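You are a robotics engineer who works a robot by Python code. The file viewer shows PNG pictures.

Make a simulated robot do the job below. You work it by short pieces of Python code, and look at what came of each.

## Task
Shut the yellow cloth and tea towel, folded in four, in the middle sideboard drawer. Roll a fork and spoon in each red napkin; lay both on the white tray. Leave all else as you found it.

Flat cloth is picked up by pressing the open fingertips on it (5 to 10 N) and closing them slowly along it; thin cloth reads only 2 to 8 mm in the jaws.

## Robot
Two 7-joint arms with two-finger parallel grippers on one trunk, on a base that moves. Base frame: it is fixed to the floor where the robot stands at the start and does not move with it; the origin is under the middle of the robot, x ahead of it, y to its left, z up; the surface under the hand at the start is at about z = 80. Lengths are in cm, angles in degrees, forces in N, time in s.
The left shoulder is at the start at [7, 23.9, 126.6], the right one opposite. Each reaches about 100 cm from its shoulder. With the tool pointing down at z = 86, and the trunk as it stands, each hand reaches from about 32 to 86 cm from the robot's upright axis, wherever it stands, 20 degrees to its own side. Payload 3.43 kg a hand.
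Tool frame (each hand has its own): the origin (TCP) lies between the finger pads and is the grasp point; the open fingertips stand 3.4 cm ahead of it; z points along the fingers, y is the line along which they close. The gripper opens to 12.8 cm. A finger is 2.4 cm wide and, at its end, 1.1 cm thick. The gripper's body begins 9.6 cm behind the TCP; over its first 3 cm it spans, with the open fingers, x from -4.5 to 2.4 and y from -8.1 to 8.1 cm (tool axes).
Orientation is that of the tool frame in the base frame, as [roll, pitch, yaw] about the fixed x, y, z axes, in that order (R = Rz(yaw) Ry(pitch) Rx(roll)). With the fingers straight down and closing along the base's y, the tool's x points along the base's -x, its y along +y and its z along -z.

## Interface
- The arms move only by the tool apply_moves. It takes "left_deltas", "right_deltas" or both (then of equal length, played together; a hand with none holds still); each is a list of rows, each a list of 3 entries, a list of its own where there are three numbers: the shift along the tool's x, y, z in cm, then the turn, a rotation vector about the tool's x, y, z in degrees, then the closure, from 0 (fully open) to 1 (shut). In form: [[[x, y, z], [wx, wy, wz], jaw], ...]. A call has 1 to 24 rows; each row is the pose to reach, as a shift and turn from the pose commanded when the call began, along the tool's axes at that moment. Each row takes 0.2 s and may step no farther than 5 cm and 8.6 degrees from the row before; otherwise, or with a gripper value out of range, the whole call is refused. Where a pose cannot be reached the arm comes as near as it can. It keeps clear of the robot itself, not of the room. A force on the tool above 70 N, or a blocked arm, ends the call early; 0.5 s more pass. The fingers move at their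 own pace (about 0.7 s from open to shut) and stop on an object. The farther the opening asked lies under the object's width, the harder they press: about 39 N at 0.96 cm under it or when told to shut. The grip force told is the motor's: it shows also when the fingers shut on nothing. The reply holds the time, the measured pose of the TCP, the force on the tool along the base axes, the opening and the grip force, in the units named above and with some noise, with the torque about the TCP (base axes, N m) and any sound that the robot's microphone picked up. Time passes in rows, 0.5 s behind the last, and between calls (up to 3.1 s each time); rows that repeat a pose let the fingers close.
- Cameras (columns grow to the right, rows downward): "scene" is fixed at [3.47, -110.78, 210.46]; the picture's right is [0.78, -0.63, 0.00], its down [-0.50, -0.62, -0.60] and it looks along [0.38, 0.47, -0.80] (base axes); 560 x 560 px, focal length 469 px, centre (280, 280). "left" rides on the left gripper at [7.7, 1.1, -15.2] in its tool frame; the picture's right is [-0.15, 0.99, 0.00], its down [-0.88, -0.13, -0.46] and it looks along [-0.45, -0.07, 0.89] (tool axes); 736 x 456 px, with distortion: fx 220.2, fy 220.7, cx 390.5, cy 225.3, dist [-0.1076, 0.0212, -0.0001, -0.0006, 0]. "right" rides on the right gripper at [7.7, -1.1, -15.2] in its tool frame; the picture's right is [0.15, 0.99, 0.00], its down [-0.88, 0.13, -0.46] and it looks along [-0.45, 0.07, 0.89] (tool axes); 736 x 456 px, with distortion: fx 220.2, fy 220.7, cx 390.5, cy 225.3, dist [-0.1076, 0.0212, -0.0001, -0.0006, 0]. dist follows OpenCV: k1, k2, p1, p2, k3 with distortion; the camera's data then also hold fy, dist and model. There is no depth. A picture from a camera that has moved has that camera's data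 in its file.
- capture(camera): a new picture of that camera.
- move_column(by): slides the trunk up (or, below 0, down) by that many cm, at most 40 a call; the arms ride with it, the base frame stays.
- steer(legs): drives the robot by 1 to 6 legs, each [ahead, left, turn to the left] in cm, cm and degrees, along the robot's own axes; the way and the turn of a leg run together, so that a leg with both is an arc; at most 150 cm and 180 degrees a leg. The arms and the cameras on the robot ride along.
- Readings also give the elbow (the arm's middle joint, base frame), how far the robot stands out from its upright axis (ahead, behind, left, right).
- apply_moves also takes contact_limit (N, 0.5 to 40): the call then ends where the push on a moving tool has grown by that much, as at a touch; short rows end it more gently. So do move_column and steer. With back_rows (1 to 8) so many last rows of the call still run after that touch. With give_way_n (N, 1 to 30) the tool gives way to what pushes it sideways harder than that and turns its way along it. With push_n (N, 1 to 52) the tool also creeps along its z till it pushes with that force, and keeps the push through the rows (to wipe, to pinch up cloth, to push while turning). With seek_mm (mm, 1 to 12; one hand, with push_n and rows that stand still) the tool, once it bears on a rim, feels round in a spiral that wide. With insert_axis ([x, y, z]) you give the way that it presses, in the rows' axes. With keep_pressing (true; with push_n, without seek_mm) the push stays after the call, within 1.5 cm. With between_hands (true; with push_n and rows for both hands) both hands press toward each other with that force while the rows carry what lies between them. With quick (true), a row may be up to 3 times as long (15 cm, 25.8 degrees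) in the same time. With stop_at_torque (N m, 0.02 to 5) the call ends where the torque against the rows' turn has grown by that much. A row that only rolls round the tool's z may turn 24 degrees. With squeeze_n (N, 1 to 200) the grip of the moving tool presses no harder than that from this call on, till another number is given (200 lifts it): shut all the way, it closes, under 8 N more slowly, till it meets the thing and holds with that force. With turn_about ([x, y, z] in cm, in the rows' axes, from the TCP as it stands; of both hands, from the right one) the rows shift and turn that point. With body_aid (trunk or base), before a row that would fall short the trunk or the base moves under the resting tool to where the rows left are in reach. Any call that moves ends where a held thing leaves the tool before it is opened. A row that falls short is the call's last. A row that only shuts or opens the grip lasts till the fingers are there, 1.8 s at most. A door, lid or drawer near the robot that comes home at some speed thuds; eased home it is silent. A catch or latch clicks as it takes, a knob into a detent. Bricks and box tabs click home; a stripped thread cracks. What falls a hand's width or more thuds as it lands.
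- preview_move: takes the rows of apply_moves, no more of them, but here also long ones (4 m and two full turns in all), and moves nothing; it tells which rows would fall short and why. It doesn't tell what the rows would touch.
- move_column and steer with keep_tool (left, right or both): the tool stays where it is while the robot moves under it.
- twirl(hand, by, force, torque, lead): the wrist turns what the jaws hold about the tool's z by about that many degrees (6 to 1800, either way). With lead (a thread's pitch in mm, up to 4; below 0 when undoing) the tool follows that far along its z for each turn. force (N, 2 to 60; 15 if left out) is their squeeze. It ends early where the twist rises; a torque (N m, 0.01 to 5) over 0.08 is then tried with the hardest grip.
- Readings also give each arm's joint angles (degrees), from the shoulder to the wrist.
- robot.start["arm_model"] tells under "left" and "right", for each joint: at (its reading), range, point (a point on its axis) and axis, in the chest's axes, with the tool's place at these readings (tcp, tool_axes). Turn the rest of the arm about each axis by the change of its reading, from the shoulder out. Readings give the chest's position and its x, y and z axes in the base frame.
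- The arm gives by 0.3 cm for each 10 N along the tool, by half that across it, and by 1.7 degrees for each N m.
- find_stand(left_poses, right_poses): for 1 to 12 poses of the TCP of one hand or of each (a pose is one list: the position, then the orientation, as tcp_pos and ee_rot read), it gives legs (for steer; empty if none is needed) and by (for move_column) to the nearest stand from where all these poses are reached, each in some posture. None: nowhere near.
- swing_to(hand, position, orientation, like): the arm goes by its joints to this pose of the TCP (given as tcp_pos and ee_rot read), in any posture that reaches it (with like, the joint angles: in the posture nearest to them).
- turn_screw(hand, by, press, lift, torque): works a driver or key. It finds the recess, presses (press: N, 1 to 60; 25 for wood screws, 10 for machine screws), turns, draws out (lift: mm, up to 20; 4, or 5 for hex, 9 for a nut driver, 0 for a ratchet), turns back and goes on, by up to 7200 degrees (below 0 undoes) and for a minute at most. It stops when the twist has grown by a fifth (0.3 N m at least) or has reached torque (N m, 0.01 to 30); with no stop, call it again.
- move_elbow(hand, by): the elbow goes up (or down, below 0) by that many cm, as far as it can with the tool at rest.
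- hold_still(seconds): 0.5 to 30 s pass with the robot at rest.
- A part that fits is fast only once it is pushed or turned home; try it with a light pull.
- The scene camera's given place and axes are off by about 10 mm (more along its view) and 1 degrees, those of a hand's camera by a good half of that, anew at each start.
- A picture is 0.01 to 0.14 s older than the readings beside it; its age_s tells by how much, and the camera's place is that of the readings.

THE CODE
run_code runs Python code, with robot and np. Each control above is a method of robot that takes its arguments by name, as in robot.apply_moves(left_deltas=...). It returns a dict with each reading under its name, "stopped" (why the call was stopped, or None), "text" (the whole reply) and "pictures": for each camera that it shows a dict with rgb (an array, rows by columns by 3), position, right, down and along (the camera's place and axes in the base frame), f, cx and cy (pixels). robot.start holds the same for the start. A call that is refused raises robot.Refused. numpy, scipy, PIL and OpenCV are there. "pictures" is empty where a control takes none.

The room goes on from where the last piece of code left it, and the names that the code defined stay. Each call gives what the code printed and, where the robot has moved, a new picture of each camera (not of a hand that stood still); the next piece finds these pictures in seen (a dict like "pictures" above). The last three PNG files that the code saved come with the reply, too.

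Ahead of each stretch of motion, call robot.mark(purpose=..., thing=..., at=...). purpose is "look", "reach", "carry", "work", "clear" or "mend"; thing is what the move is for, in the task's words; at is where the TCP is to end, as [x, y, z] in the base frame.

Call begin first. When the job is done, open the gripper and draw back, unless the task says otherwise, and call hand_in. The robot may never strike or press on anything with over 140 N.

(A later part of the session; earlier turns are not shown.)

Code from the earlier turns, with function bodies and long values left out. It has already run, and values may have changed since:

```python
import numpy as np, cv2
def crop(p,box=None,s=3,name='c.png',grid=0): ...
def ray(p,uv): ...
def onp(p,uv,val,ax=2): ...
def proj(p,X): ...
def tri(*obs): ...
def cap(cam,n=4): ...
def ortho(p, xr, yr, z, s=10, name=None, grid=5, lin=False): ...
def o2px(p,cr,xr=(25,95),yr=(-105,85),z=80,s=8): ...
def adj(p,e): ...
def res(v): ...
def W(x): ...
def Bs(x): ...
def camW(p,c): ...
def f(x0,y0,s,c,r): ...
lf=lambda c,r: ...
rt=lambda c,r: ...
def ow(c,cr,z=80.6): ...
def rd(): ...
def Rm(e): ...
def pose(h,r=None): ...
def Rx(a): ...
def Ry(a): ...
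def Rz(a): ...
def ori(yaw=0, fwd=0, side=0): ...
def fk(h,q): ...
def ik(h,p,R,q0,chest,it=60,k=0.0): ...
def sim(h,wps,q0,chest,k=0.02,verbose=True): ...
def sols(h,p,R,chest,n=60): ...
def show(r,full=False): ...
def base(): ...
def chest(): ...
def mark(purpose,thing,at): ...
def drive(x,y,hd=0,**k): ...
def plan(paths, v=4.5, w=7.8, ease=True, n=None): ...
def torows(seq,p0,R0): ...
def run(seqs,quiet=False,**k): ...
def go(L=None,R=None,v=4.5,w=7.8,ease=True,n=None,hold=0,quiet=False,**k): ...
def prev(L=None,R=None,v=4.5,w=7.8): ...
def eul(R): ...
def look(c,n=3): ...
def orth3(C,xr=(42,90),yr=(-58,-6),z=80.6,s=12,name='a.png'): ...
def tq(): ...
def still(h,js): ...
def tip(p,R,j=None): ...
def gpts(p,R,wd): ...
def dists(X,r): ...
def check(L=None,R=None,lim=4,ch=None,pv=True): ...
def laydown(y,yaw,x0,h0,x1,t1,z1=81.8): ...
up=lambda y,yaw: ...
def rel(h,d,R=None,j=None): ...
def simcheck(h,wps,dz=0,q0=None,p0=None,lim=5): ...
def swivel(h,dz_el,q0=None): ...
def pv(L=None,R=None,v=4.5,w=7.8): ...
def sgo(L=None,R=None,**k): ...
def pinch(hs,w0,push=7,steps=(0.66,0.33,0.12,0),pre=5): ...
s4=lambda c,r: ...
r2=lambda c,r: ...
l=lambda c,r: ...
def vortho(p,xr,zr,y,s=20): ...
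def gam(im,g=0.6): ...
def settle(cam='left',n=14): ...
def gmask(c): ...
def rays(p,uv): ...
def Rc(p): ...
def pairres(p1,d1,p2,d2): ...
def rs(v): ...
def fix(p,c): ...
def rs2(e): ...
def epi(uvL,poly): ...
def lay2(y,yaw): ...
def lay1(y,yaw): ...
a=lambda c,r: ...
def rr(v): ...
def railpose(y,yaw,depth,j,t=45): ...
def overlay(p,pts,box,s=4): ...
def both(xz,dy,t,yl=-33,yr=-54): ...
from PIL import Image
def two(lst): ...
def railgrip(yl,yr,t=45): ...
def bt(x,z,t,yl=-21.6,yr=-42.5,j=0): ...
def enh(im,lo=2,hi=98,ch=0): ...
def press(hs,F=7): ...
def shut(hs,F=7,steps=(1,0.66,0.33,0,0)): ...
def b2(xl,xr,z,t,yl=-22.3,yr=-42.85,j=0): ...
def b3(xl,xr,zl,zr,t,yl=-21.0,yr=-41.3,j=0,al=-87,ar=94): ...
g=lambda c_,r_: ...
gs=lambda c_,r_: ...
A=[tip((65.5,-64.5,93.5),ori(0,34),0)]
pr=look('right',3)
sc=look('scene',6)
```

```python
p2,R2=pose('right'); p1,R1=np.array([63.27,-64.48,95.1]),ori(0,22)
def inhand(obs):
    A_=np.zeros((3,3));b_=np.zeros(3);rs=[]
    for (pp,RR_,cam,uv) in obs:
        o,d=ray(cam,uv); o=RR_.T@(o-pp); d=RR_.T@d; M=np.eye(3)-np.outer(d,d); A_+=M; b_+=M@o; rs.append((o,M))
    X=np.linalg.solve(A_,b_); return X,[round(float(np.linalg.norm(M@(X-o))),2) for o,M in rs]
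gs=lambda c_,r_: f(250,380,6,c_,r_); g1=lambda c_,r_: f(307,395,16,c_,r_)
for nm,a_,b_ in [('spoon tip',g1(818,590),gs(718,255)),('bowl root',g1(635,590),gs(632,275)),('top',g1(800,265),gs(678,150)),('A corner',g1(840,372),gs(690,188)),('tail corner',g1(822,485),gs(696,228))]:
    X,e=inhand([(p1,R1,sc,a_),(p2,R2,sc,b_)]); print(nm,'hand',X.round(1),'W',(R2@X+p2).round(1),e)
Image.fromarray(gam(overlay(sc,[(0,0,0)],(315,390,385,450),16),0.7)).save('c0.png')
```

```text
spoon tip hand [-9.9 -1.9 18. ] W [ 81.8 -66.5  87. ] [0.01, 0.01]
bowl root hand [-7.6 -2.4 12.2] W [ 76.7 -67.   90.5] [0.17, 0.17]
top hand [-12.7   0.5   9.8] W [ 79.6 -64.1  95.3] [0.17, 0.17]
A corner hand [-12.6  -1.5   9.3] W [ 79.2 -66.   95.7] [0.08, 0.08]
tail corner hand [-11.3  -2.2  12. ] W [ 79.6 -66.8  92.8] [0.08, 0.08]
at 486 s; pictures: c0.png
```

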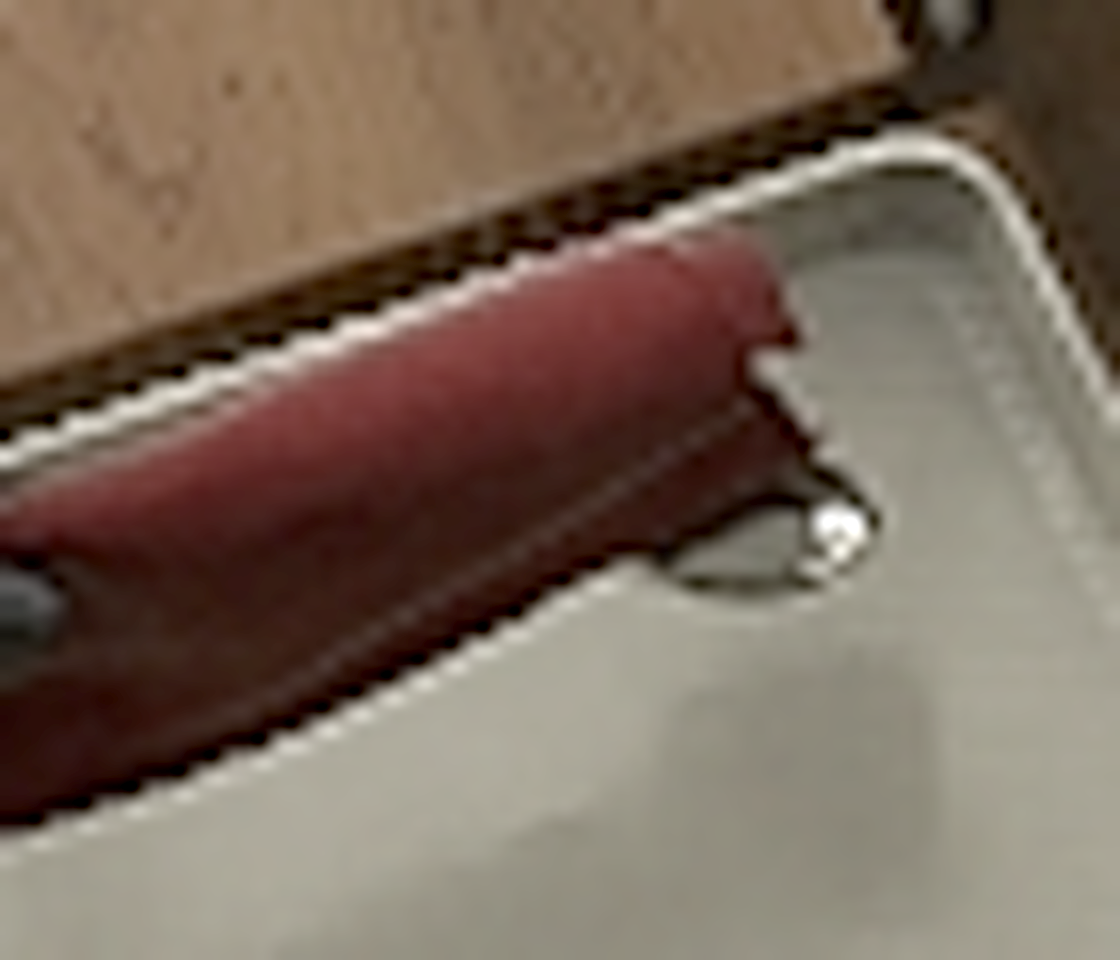

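```python
def oriP(yaw,p): return Rz(yaw)@ori(0,p)
A=[tip((66,-60,95.5),oriP(6,34),0),tip((69,-48,95.5),oriP(48,34),0),tip((72.5,-37,94),oriP(88,33),0),tip((72.5,-35.5,89),oriP(90,32),0)]
B=[tip((70.5,-35.5,85),oriP(90,29),0),tip((67.5,-35.5,81.8),oriP(90,26),0)]
check(None,A+B,lim=6); mark('mend','rolled napkin',B[-1][0]); sgo(None,A,v=3.5,w=7.5,quiet=True)
go(None,B,v=1.6,w=4,contact_limit=8)
pr=look('right',3); sc=look('scene',5); pl=look('left',3)
crop(pr,(220,0,560,310),3,'c.png'); crop(sc,(230,290,350,410),8,'c0.png'); crop(pl,(300,160,460,300),6,'c1.png')
```

```text
right ikerr 0.0 q [ 57.  28. -76.  80.  80. -63. -44.] elb [ 44. -71. 112.] {'top': (1.3, '31/31')}
16 rows: every row is in reach
t 493.7 stopped: None
  l [ 68.95 -10.97 110.04] z [ 0.31 -0.   -0.95] y [ 0.95 -0.    0.31] F [ 0.2 -0.   0. ] w 4.0 gf 0.0 q [ 103   38 -108  107   80  -71  -20] elb [ 45.  18. 140.]
  r [ 67.58 -37.02  84.86] z [ 0.01  0.44 -0.9 ] y [-1.  0. -0.] F [-0.1 -0.3 -0.1] w 0.32 gf 7.7 q [ 57  28 -76  82  79 -63 -43] elb [ 44. -72. 112.]
  | right joints allow a turn about the tool's z of: [220.0, -130.0]
at 494 s; pictures: scene, right, c.png, c0.png, c1.png
```

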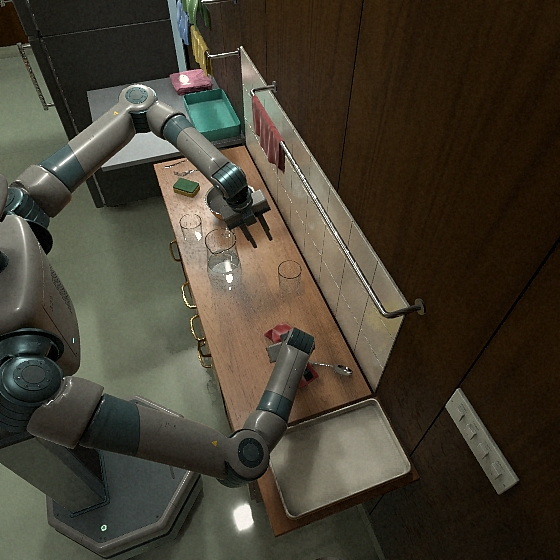

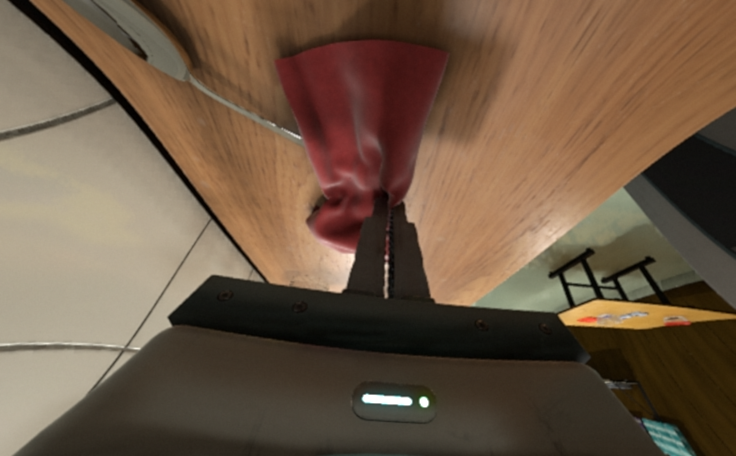

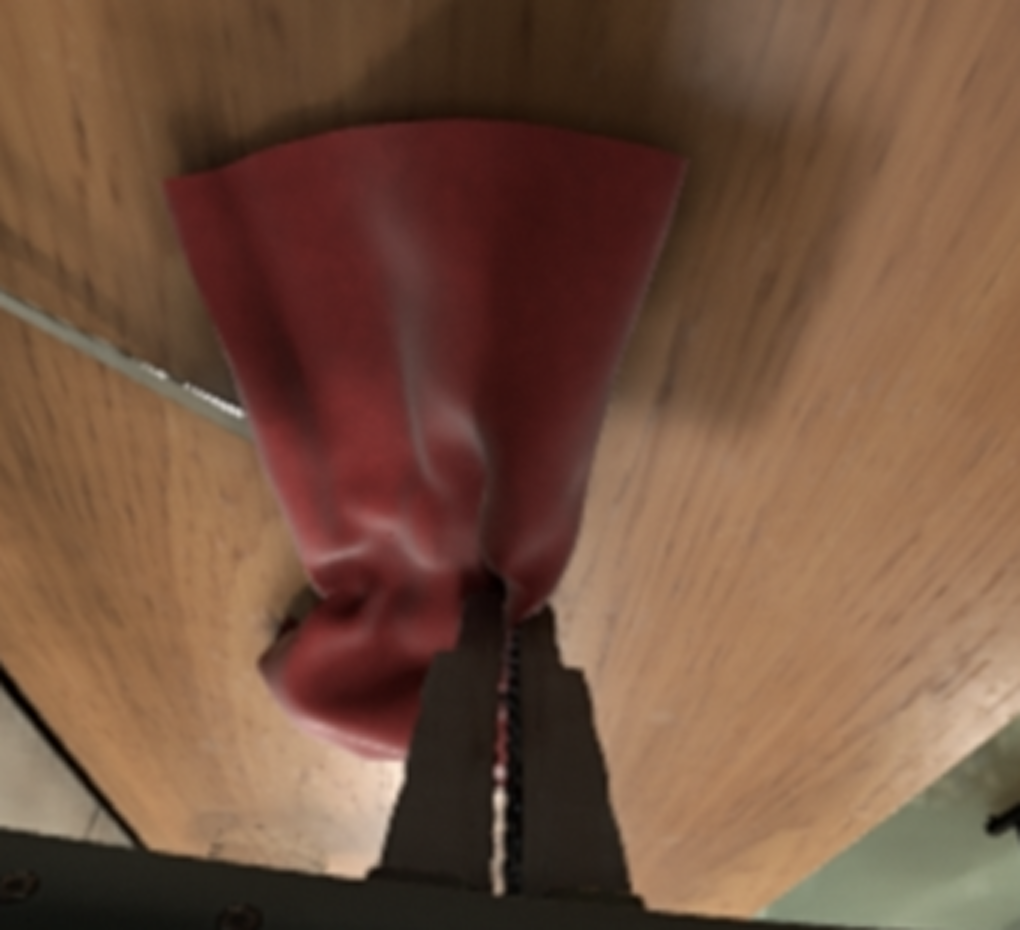

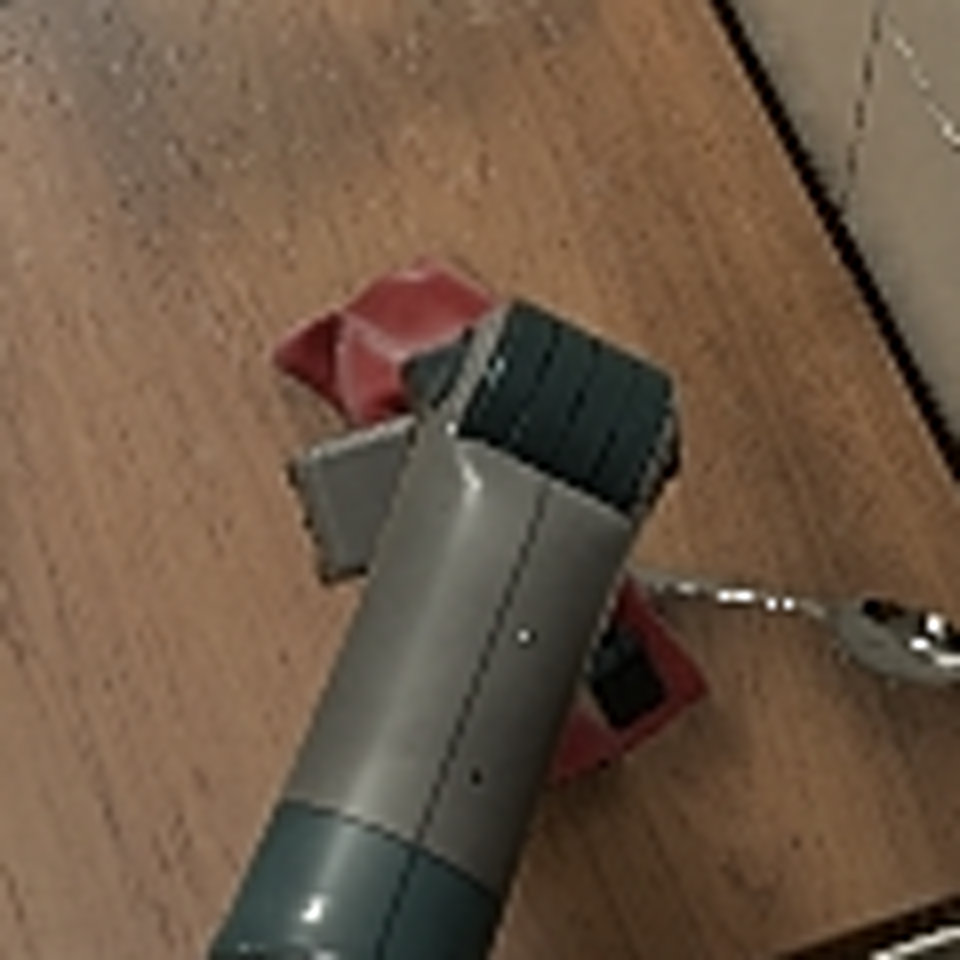

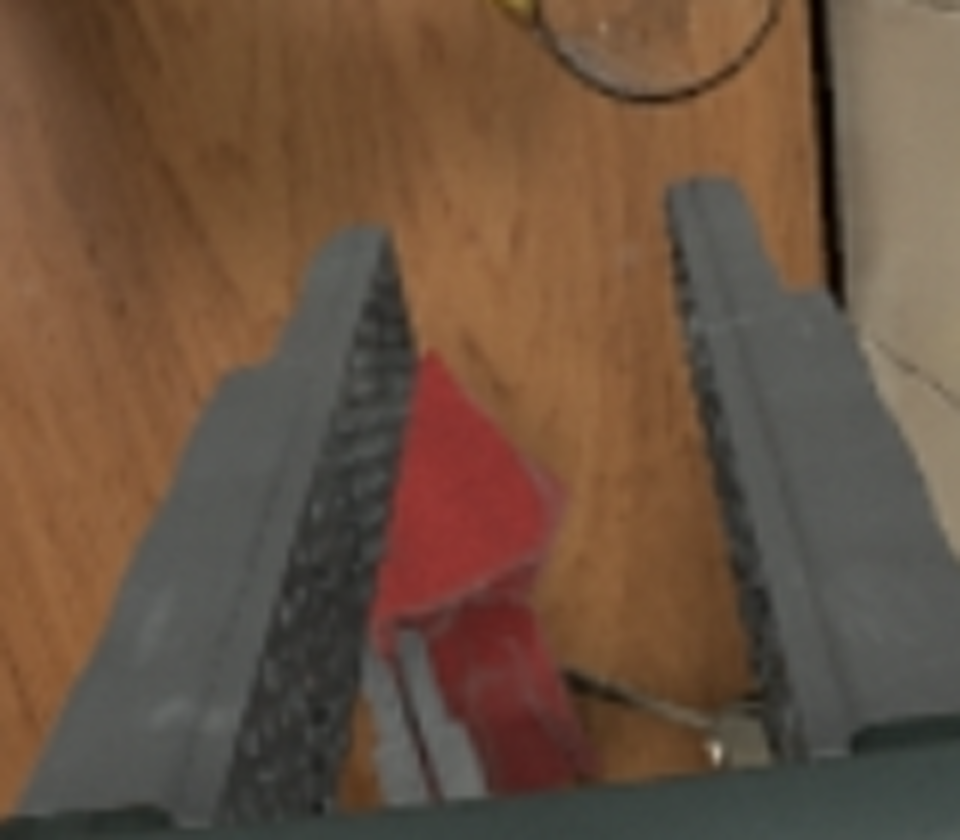

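```python
print({k:v for k,v in rd().items() if 'heard' in k or 'sound' in k})
sc=look('scene',8); crop(sc,(200,280,430,530),4,'c0.png'); crop(pr,(0,0,736,330),2,'c.png'); ortho(sc,(46,90),(-60,-14),80.5,20,'a.png')
```

```text
{'heard': 'click'}
at 494 s; pictures: c0.png, c.png, a.png
```

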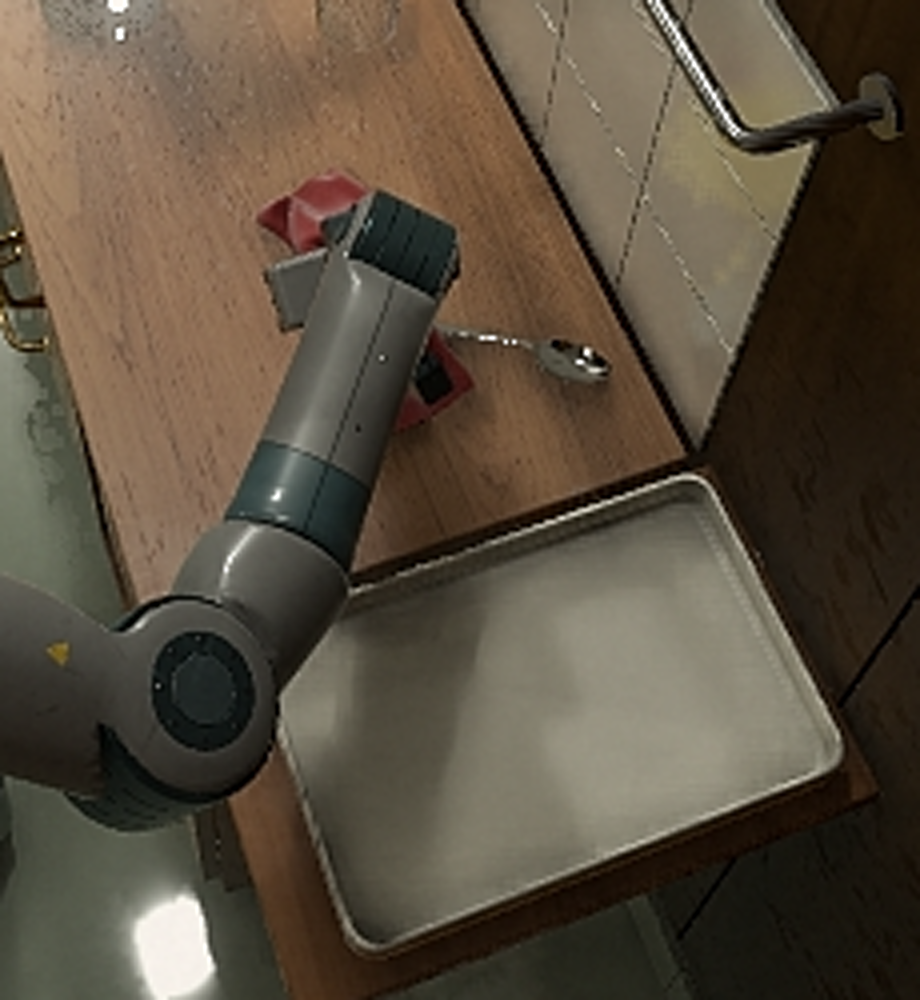

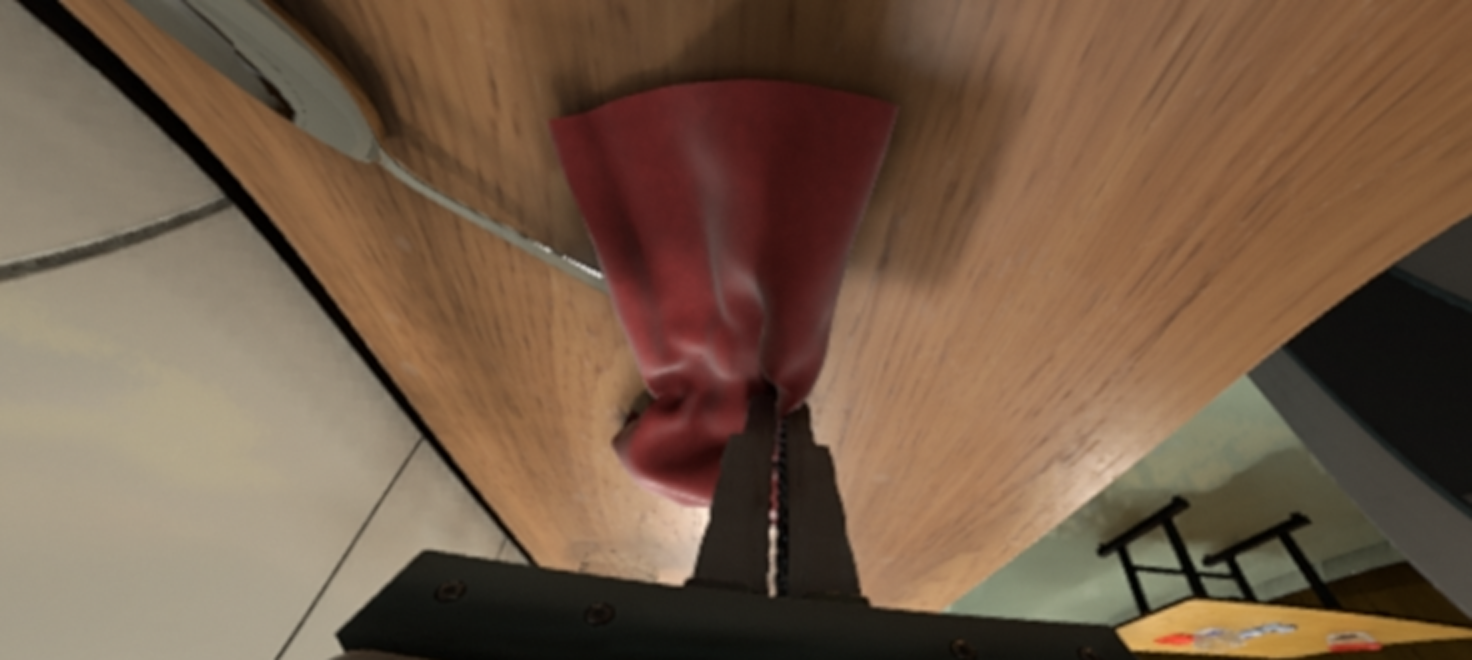

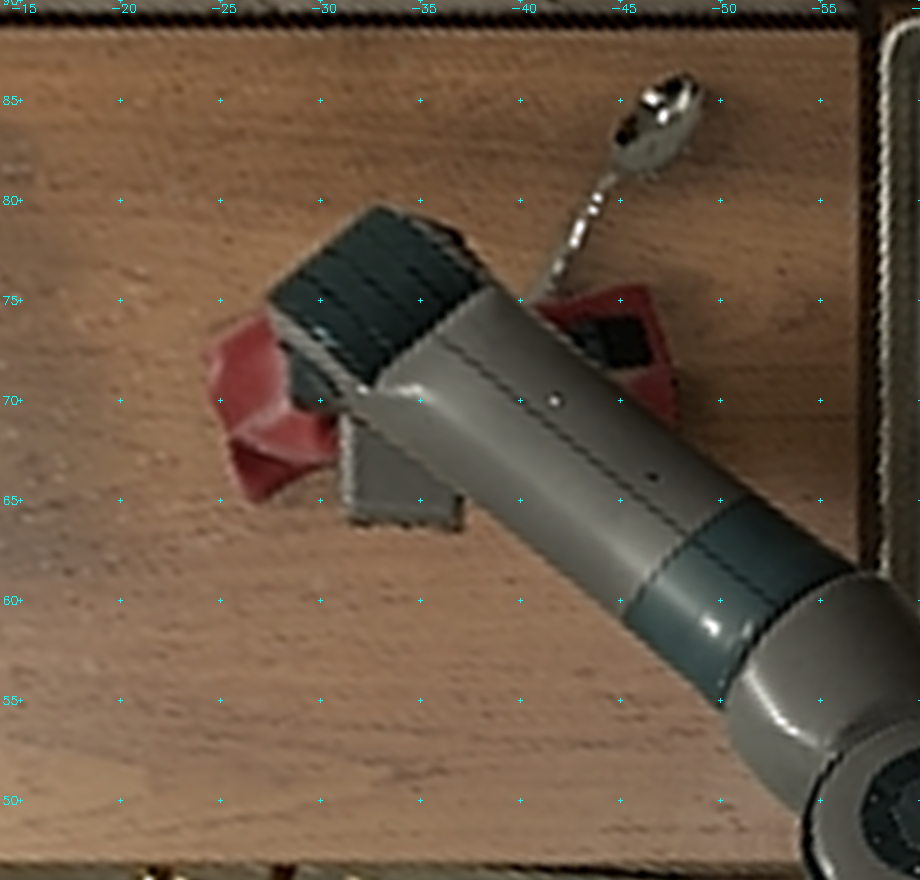

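```python
mark('mend','red napkin',(66,-47,95))
run({'right':still('right',[2.6])},quiet=True)
A=[rel('right',(0,-1,4),oriP(90,22),2.8),((67,-44,95),ori(90,0,4),3)]
check(None,A,lim=5); sgo(None,A,v=3,w=6)
pr=look('right',3); sc=look('scene',6); pl=look('left',3)
crop(pr,(250,100,520,310),4,'c.png'); crop(sc,(240,290,360,410),8,'c0.png'); crop(pl,(300,160,460,300),6,'c1.png')
```

```text
right ikerr 0.0 q [ 71.  31. -82.  91.  76. -85. -30.] elb [ 48. -73. 120.] {'top': (2.2, '1/8')}
5 rows: every row is in reach
t 500.6 stopped: None
  l [ 68.95 -10.96 110.03] z [ 0.31 -0.   -0.95] y [ 0.95 -0.    0.31] F [0.2 0.3 0.2] w 4.0 gf 0.0 q [ 103   38 -108  107   80  -71  -20] elb [ 45.  18. 140.]
  r [ 67.1  -43.95  95.06] z [-0.    0.07 -1.  ] y [-1. -0.  0.] F [ 0.3 -0.1 -0.2] w 2.91 gf 0.0 q [ 71  31 -82  92  76 -85 -30] elb [ 48. -73. 121.]
  | right joints allow a turn about the tool's z of: [220.0, -140.0]
at 501 s; pictures: scene, right, c.png, c0.png, c1.png
```

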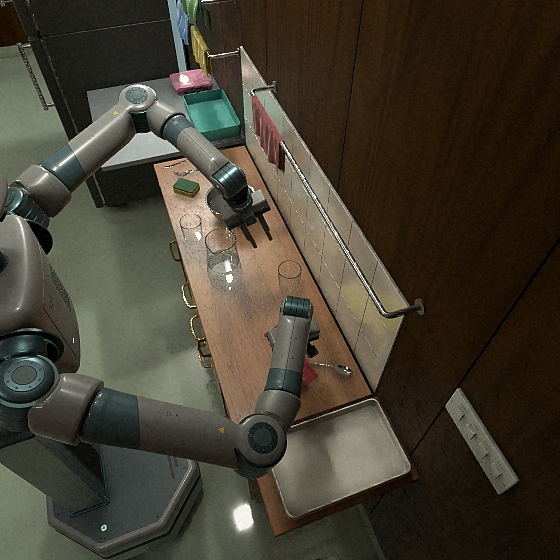

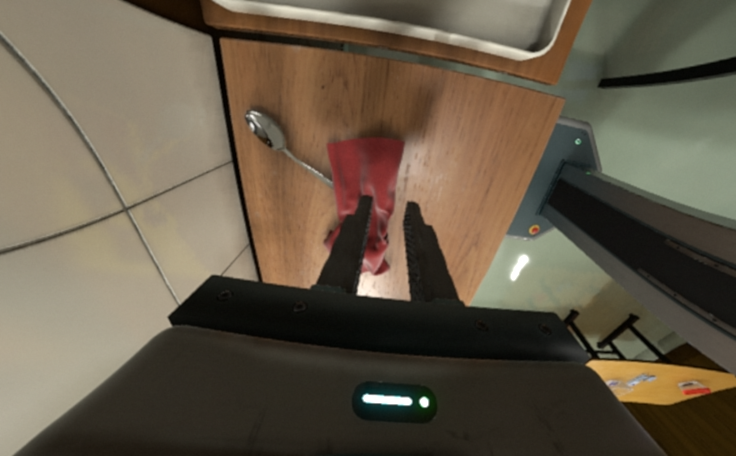

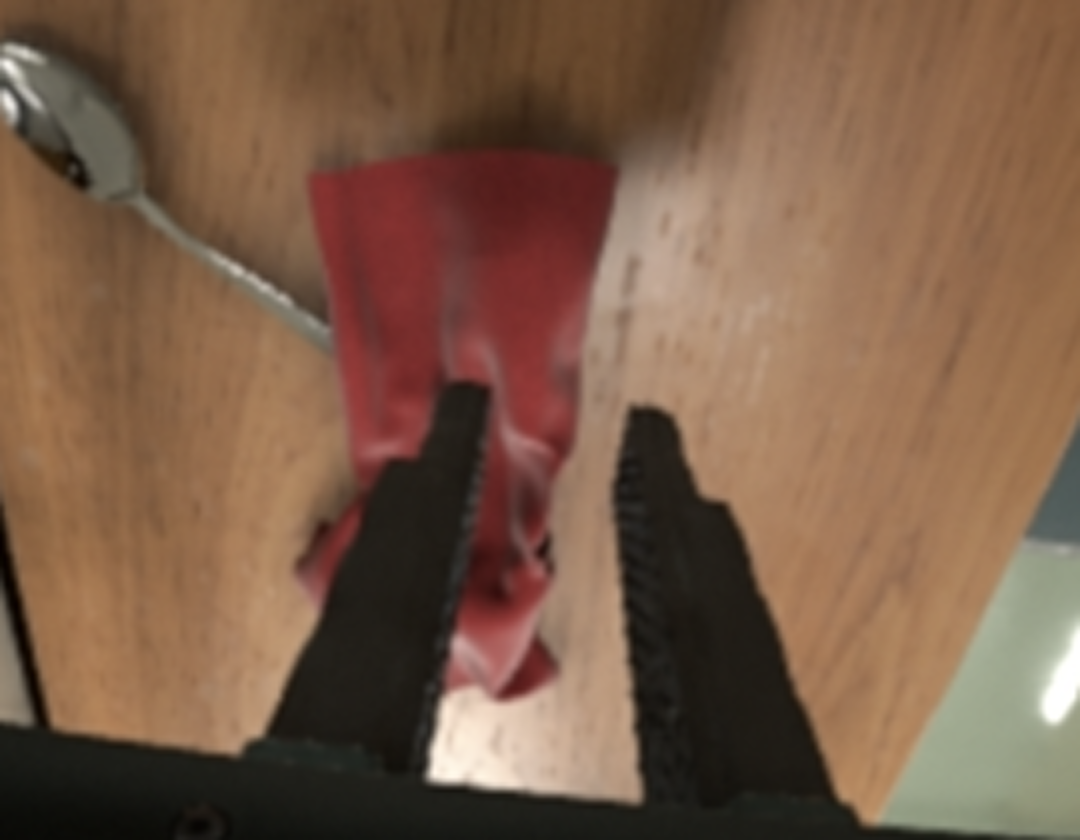

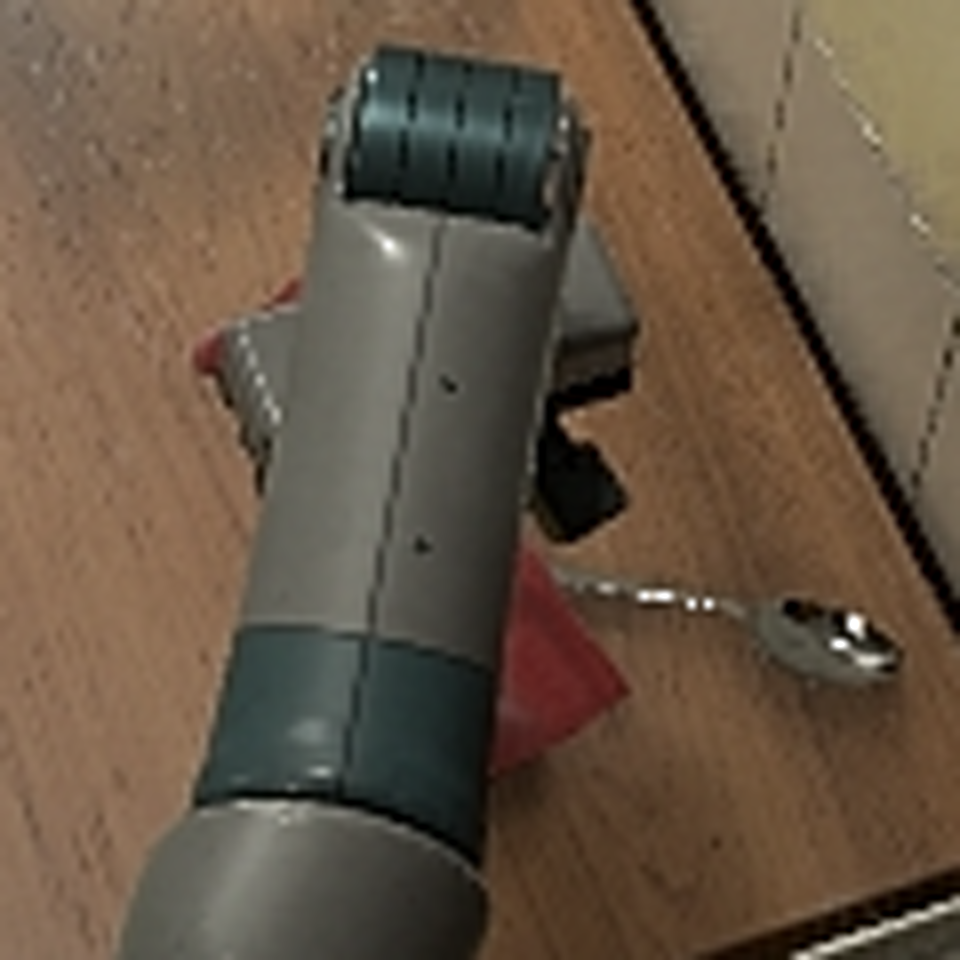

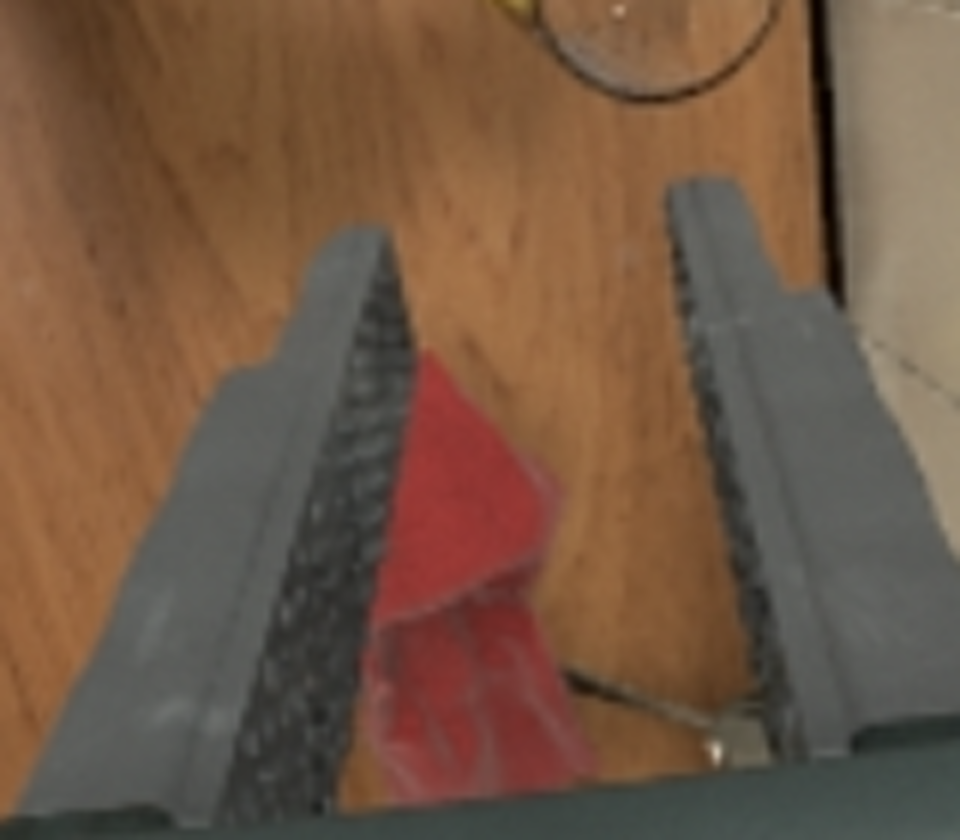

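```python
L=[((69,-22,104),ori(-90,8),5),((69.5,-36,97),ori(-90,0),6)]
R=[((65,-55,100),ori(90,8),3),((63,-62,104),ori(90,14),3)]
check(L,R,lim=6); mark('look','red napkin',L[-1][0]); sgo(L,R,v=4)
pl=look('left',5); sc=look('scene',6)
crop(pl,(310,70,490,300),5,'c.png'); ortho(pl,(58,82),(-50,-18),81,34,'a.png'); crop(sc,(240,290,360,410),8,'c0.png')
```

```text
left ikerr 0.0 q [  87.    2. -106.   68.   93.  -74.  -24.] elb [ 53.  -8. 130.] {}
right ikerr 0.0 q [ 75.  58. -80. 115.  70. -84. -32.] elb [ 36. -89. 127.] {}
8 rows: every row is in reach
t 503.0 stopped: None
  l [ 69.57 -36.05  96.96] z [ 0.  0. -1.] y [ 1. -0.  0.] F [-0.2 -0.2  0.5] w 6.02 gf 0.1 q [  88    2 -106   69   93  -74  -24] elb [ 53.  -8. 130.]
  r [ 62.95 -62.06 103.98] z [ 0.24  0.   -0.97] y [-0.97  0.   -0.24] F [-0.1 -0.4  0.2] w 2.91 gf 0.2 q [ 75  58 -79 116  70 -84 -31] elb [ 36. -89. 127.]
  | left joints allow a turn about the tool's z of: [140.0, -200.0]
  | right joints allow a turn about the tool's z of: [210.0, -140.0]
at 503 s; pictures: scene, right, left, c.png, a.png, c0.png
```

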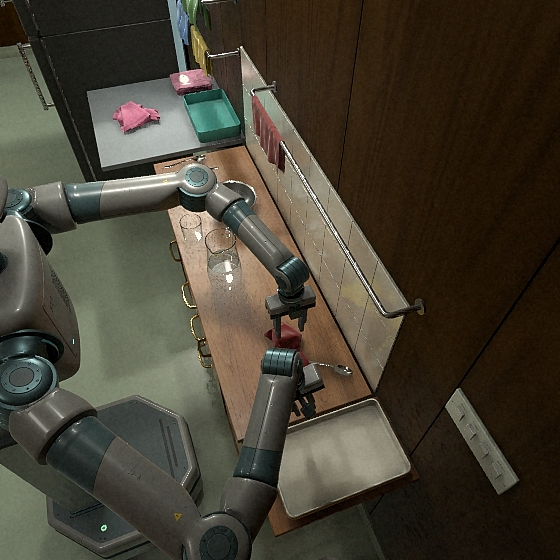

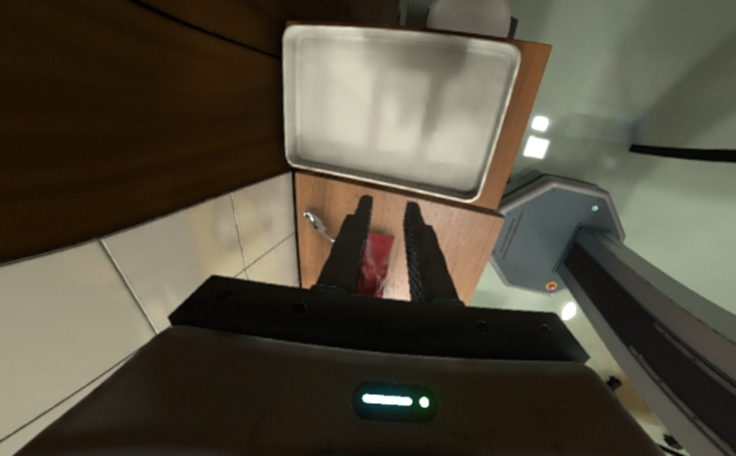

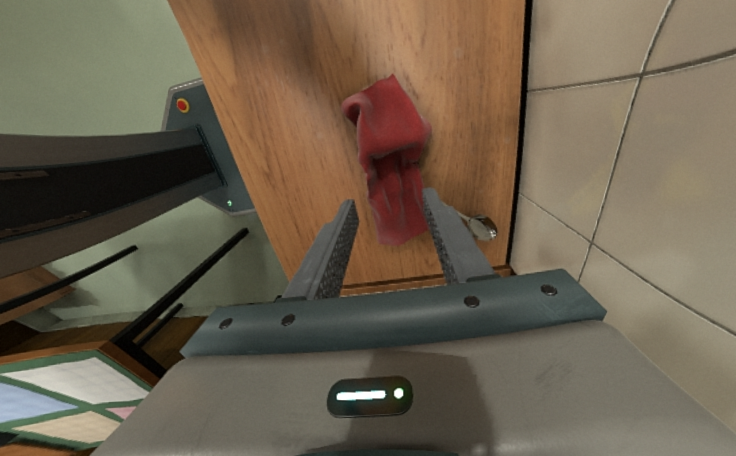

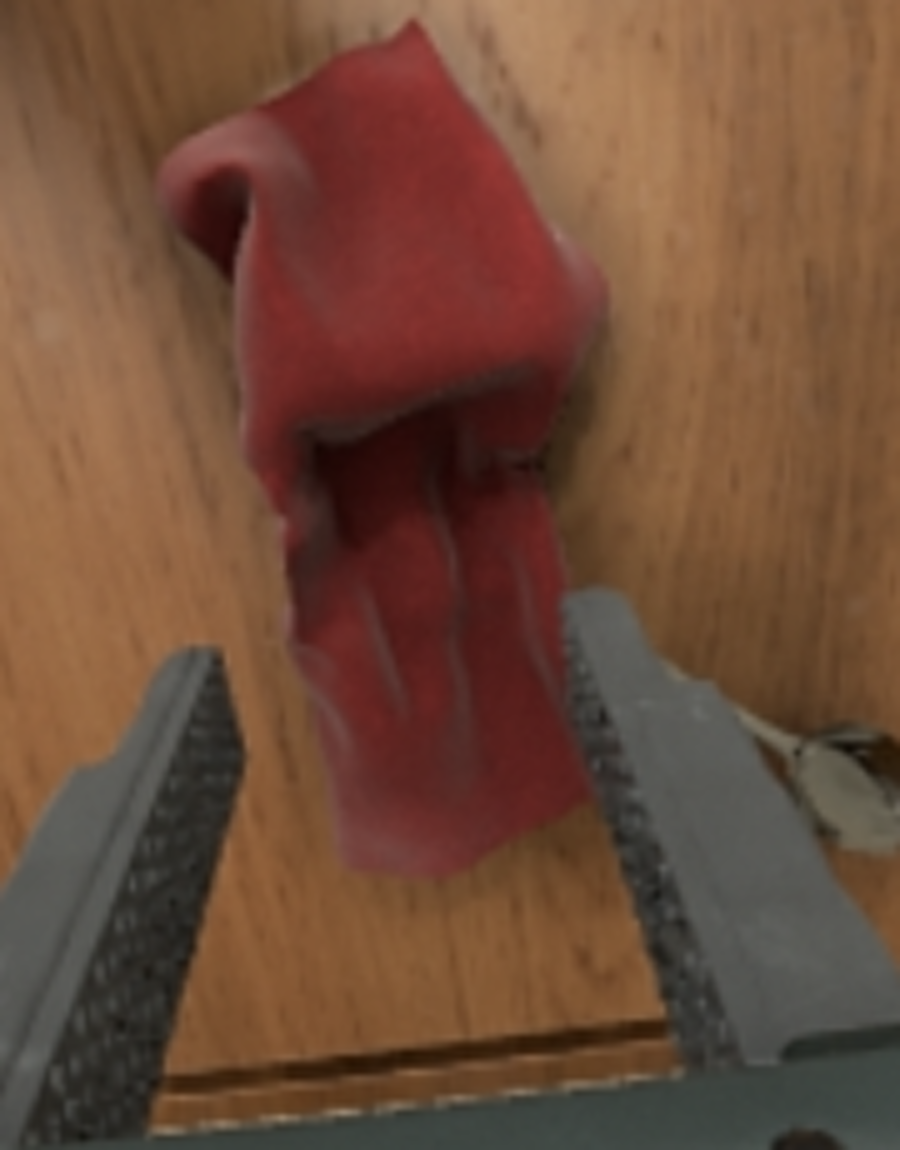

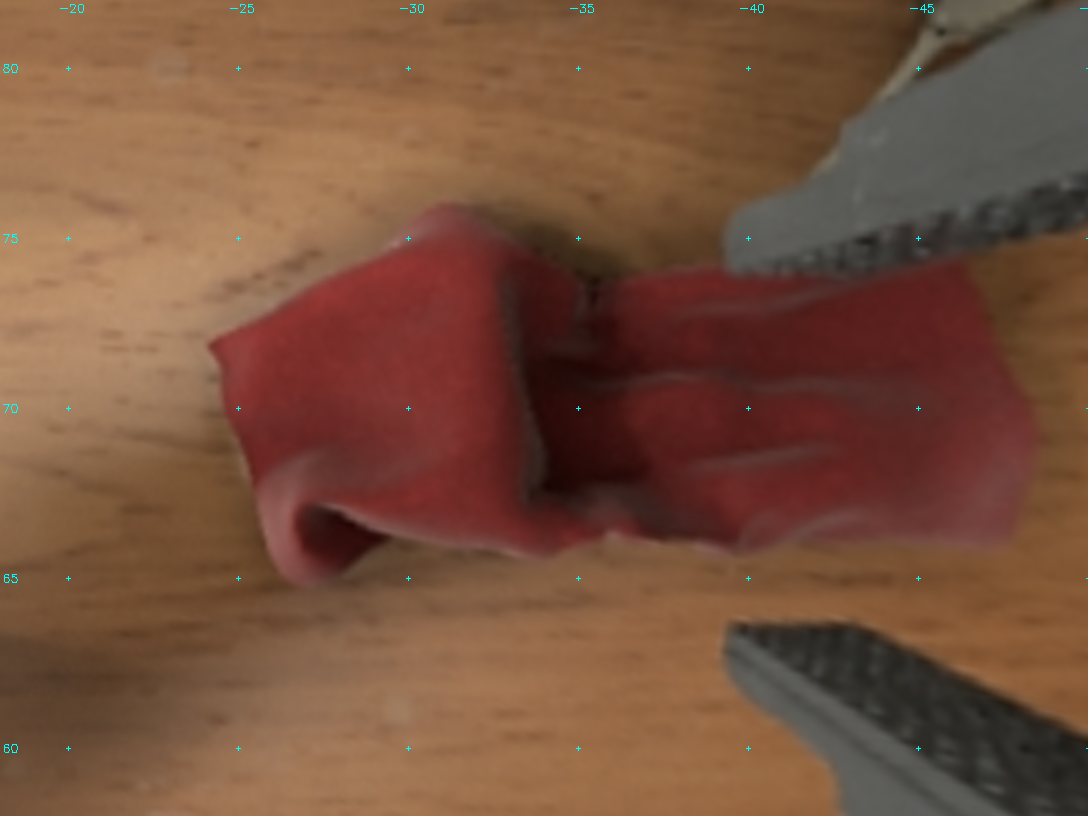

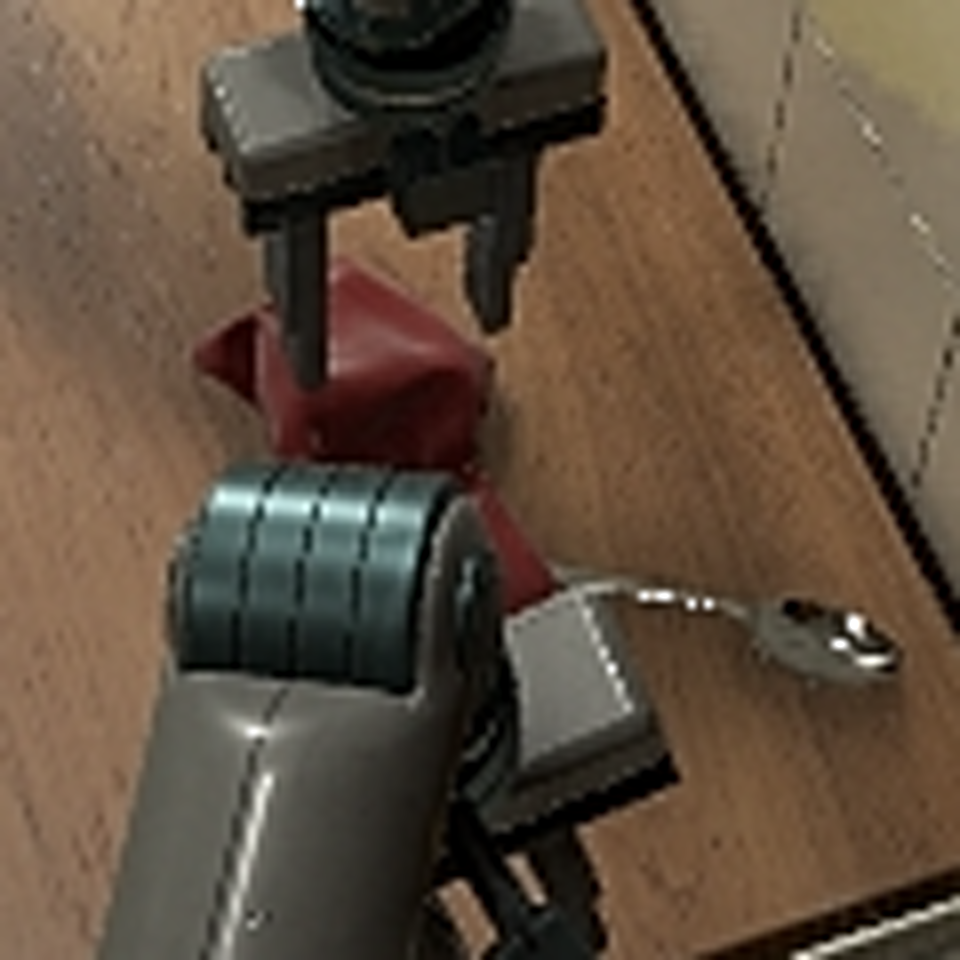

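```python
plA=pl
L=[((70.5,-28,94),ori(-90,0),4),((71.5,-22.5,89),ori(-90,0),3.2)]
R=[((68,-54,97),ori(90,6),3),((72.3,-47.5,88.5),ori(90,0),3.2)]
check(L,R,lim=6); mark('mend','red napkin',(71.3,-26,83.6)); sgo(L,R,v=4)
pl=look('left',5); pr=look('right',5)
Image.fromarray(np.hstack([gam(overlay(pl,[(0,0,0)],(300,160,480,305),4),0.65),gam(overlay(pr,[(0,0,0)],(310,160,490,305),4),0.65)])).save('c.png')
```

```text
left ikerr 0.0 q [  82.   15. -110.   71.   90.  -67.  -33.] elb [ 52.   2. 126.] {'top': (5.6, '13/13')}
right ikerr 0.0 q [ 69.  27. -85.  74.  73. -81. -41.] elb [ 48. -70. 118.] {'top': (5.1, '13/13')}
7 rows: every row is in reach
t 505.7 stopped: None
  l [ 71.54 -22.43  88.95] z [-0.   -0.01 -1.  ] y [ 1. -0. -0.] F [ 0.8 -1.1  0.3] w 3.3 gf 0.1 q [  82   15 -109   72   89  -67  -33] elb [ 51.   2. 126.]
  r [ 72.34 -47.48  88.47] z [ 0. -0. -1.] y [-1.  0. -0.] F [-0.2 -0.5  1. ] w 3.23 gf 0.0 q [ 68  27 -84  76  72 -82 -40] elb [ 48. -71. 118.]
  | left joints allow a turn about the tool's z of: [130.0, -200.0]
  | right joints allow a turn about the tool's z of: [270.0, -130.0]
at 506 s; pictures: scene, right, left, c.png
```

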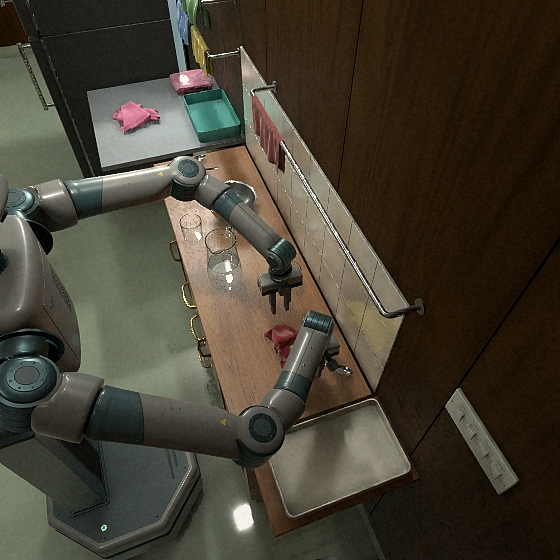

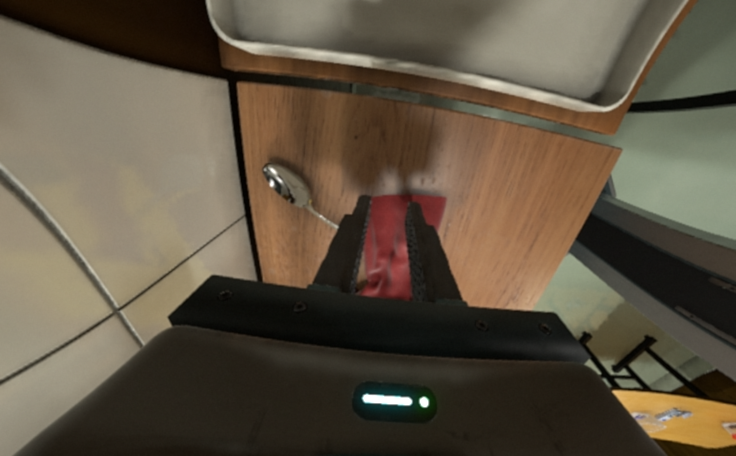

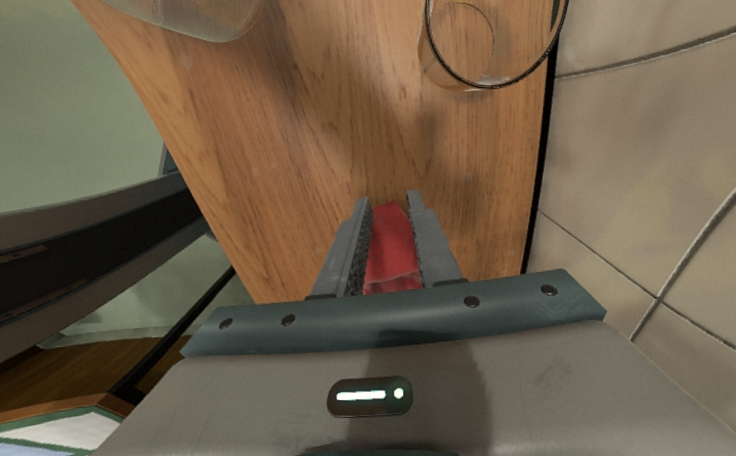

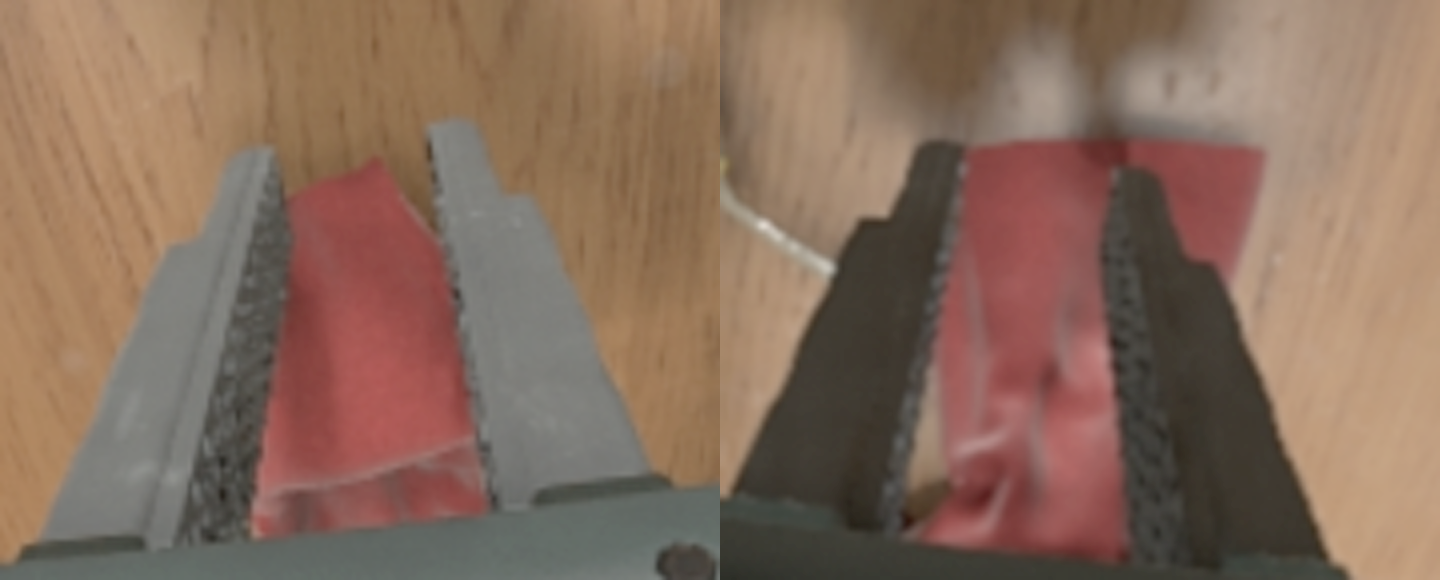

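```python
gA=lambda c_,r_: f(310,70,5,c_,r_); gB=lambda c_,r_: f(300,160,4,c_,r_); gs=lambda c_,r_: f(240,290,8,c_,r_)
for nm,a_,b_ in [('corner',(413,18),(378,155)),('ridgeL',(300,428),(265,497)),('ridgeR',(530,368),(470,440))]:
    X,e=tri((plA,gA(*a_)),(pl,gB(*b_))); print(nm,X.round(1),e)
for nm,a_,b_ in [('corner',(413,18),(345,258)),('nearpoint',(160,185),(195,355)),('nearpeak',(250,170),(255,315)),('farpoint',(608,290),(493,360)),('ridgeR',(530,368),(455,368))]:
    X,e=tri((plA,gA(*a_)),(sc,gs(*b_))); print(nm,X.round(1),e)
Image.fromarray(gam(overlay(plA,[(0,0,0)],(335,68,440,175),10),0.6)).save('c.png')
sc2=look('scene',8); Image.fromarray(gam(overlay(sc2,[(0,0,0)],(255,315,315,375),16),0.7)).save('c0.png')
```

```text
corner [ 71.9 -24.   80.3] [0.0, 0.0]
ridgeL [ 67.4 -32.9  84. ] [0.28, 0.28]
ridgeR [ 73.5 -32.6  83. ] [0.07, 0.07]
corner [ 72.1 -24.1  80.6] [0.24, 0.24]
nearpoint [ 64.9 -26.8  81. ] [0.0, 0.0]
nearpeak [ 67.4 -27.   82.9] [0.01, 0.01]
farpoint [ 76.1 -31.1  81.1] [0.07, 0.07]
ridgeR [ 73.7 -32.5  83.9] [0.19, 0.19]
at 506 s; pictures: c.png, c0.png
```

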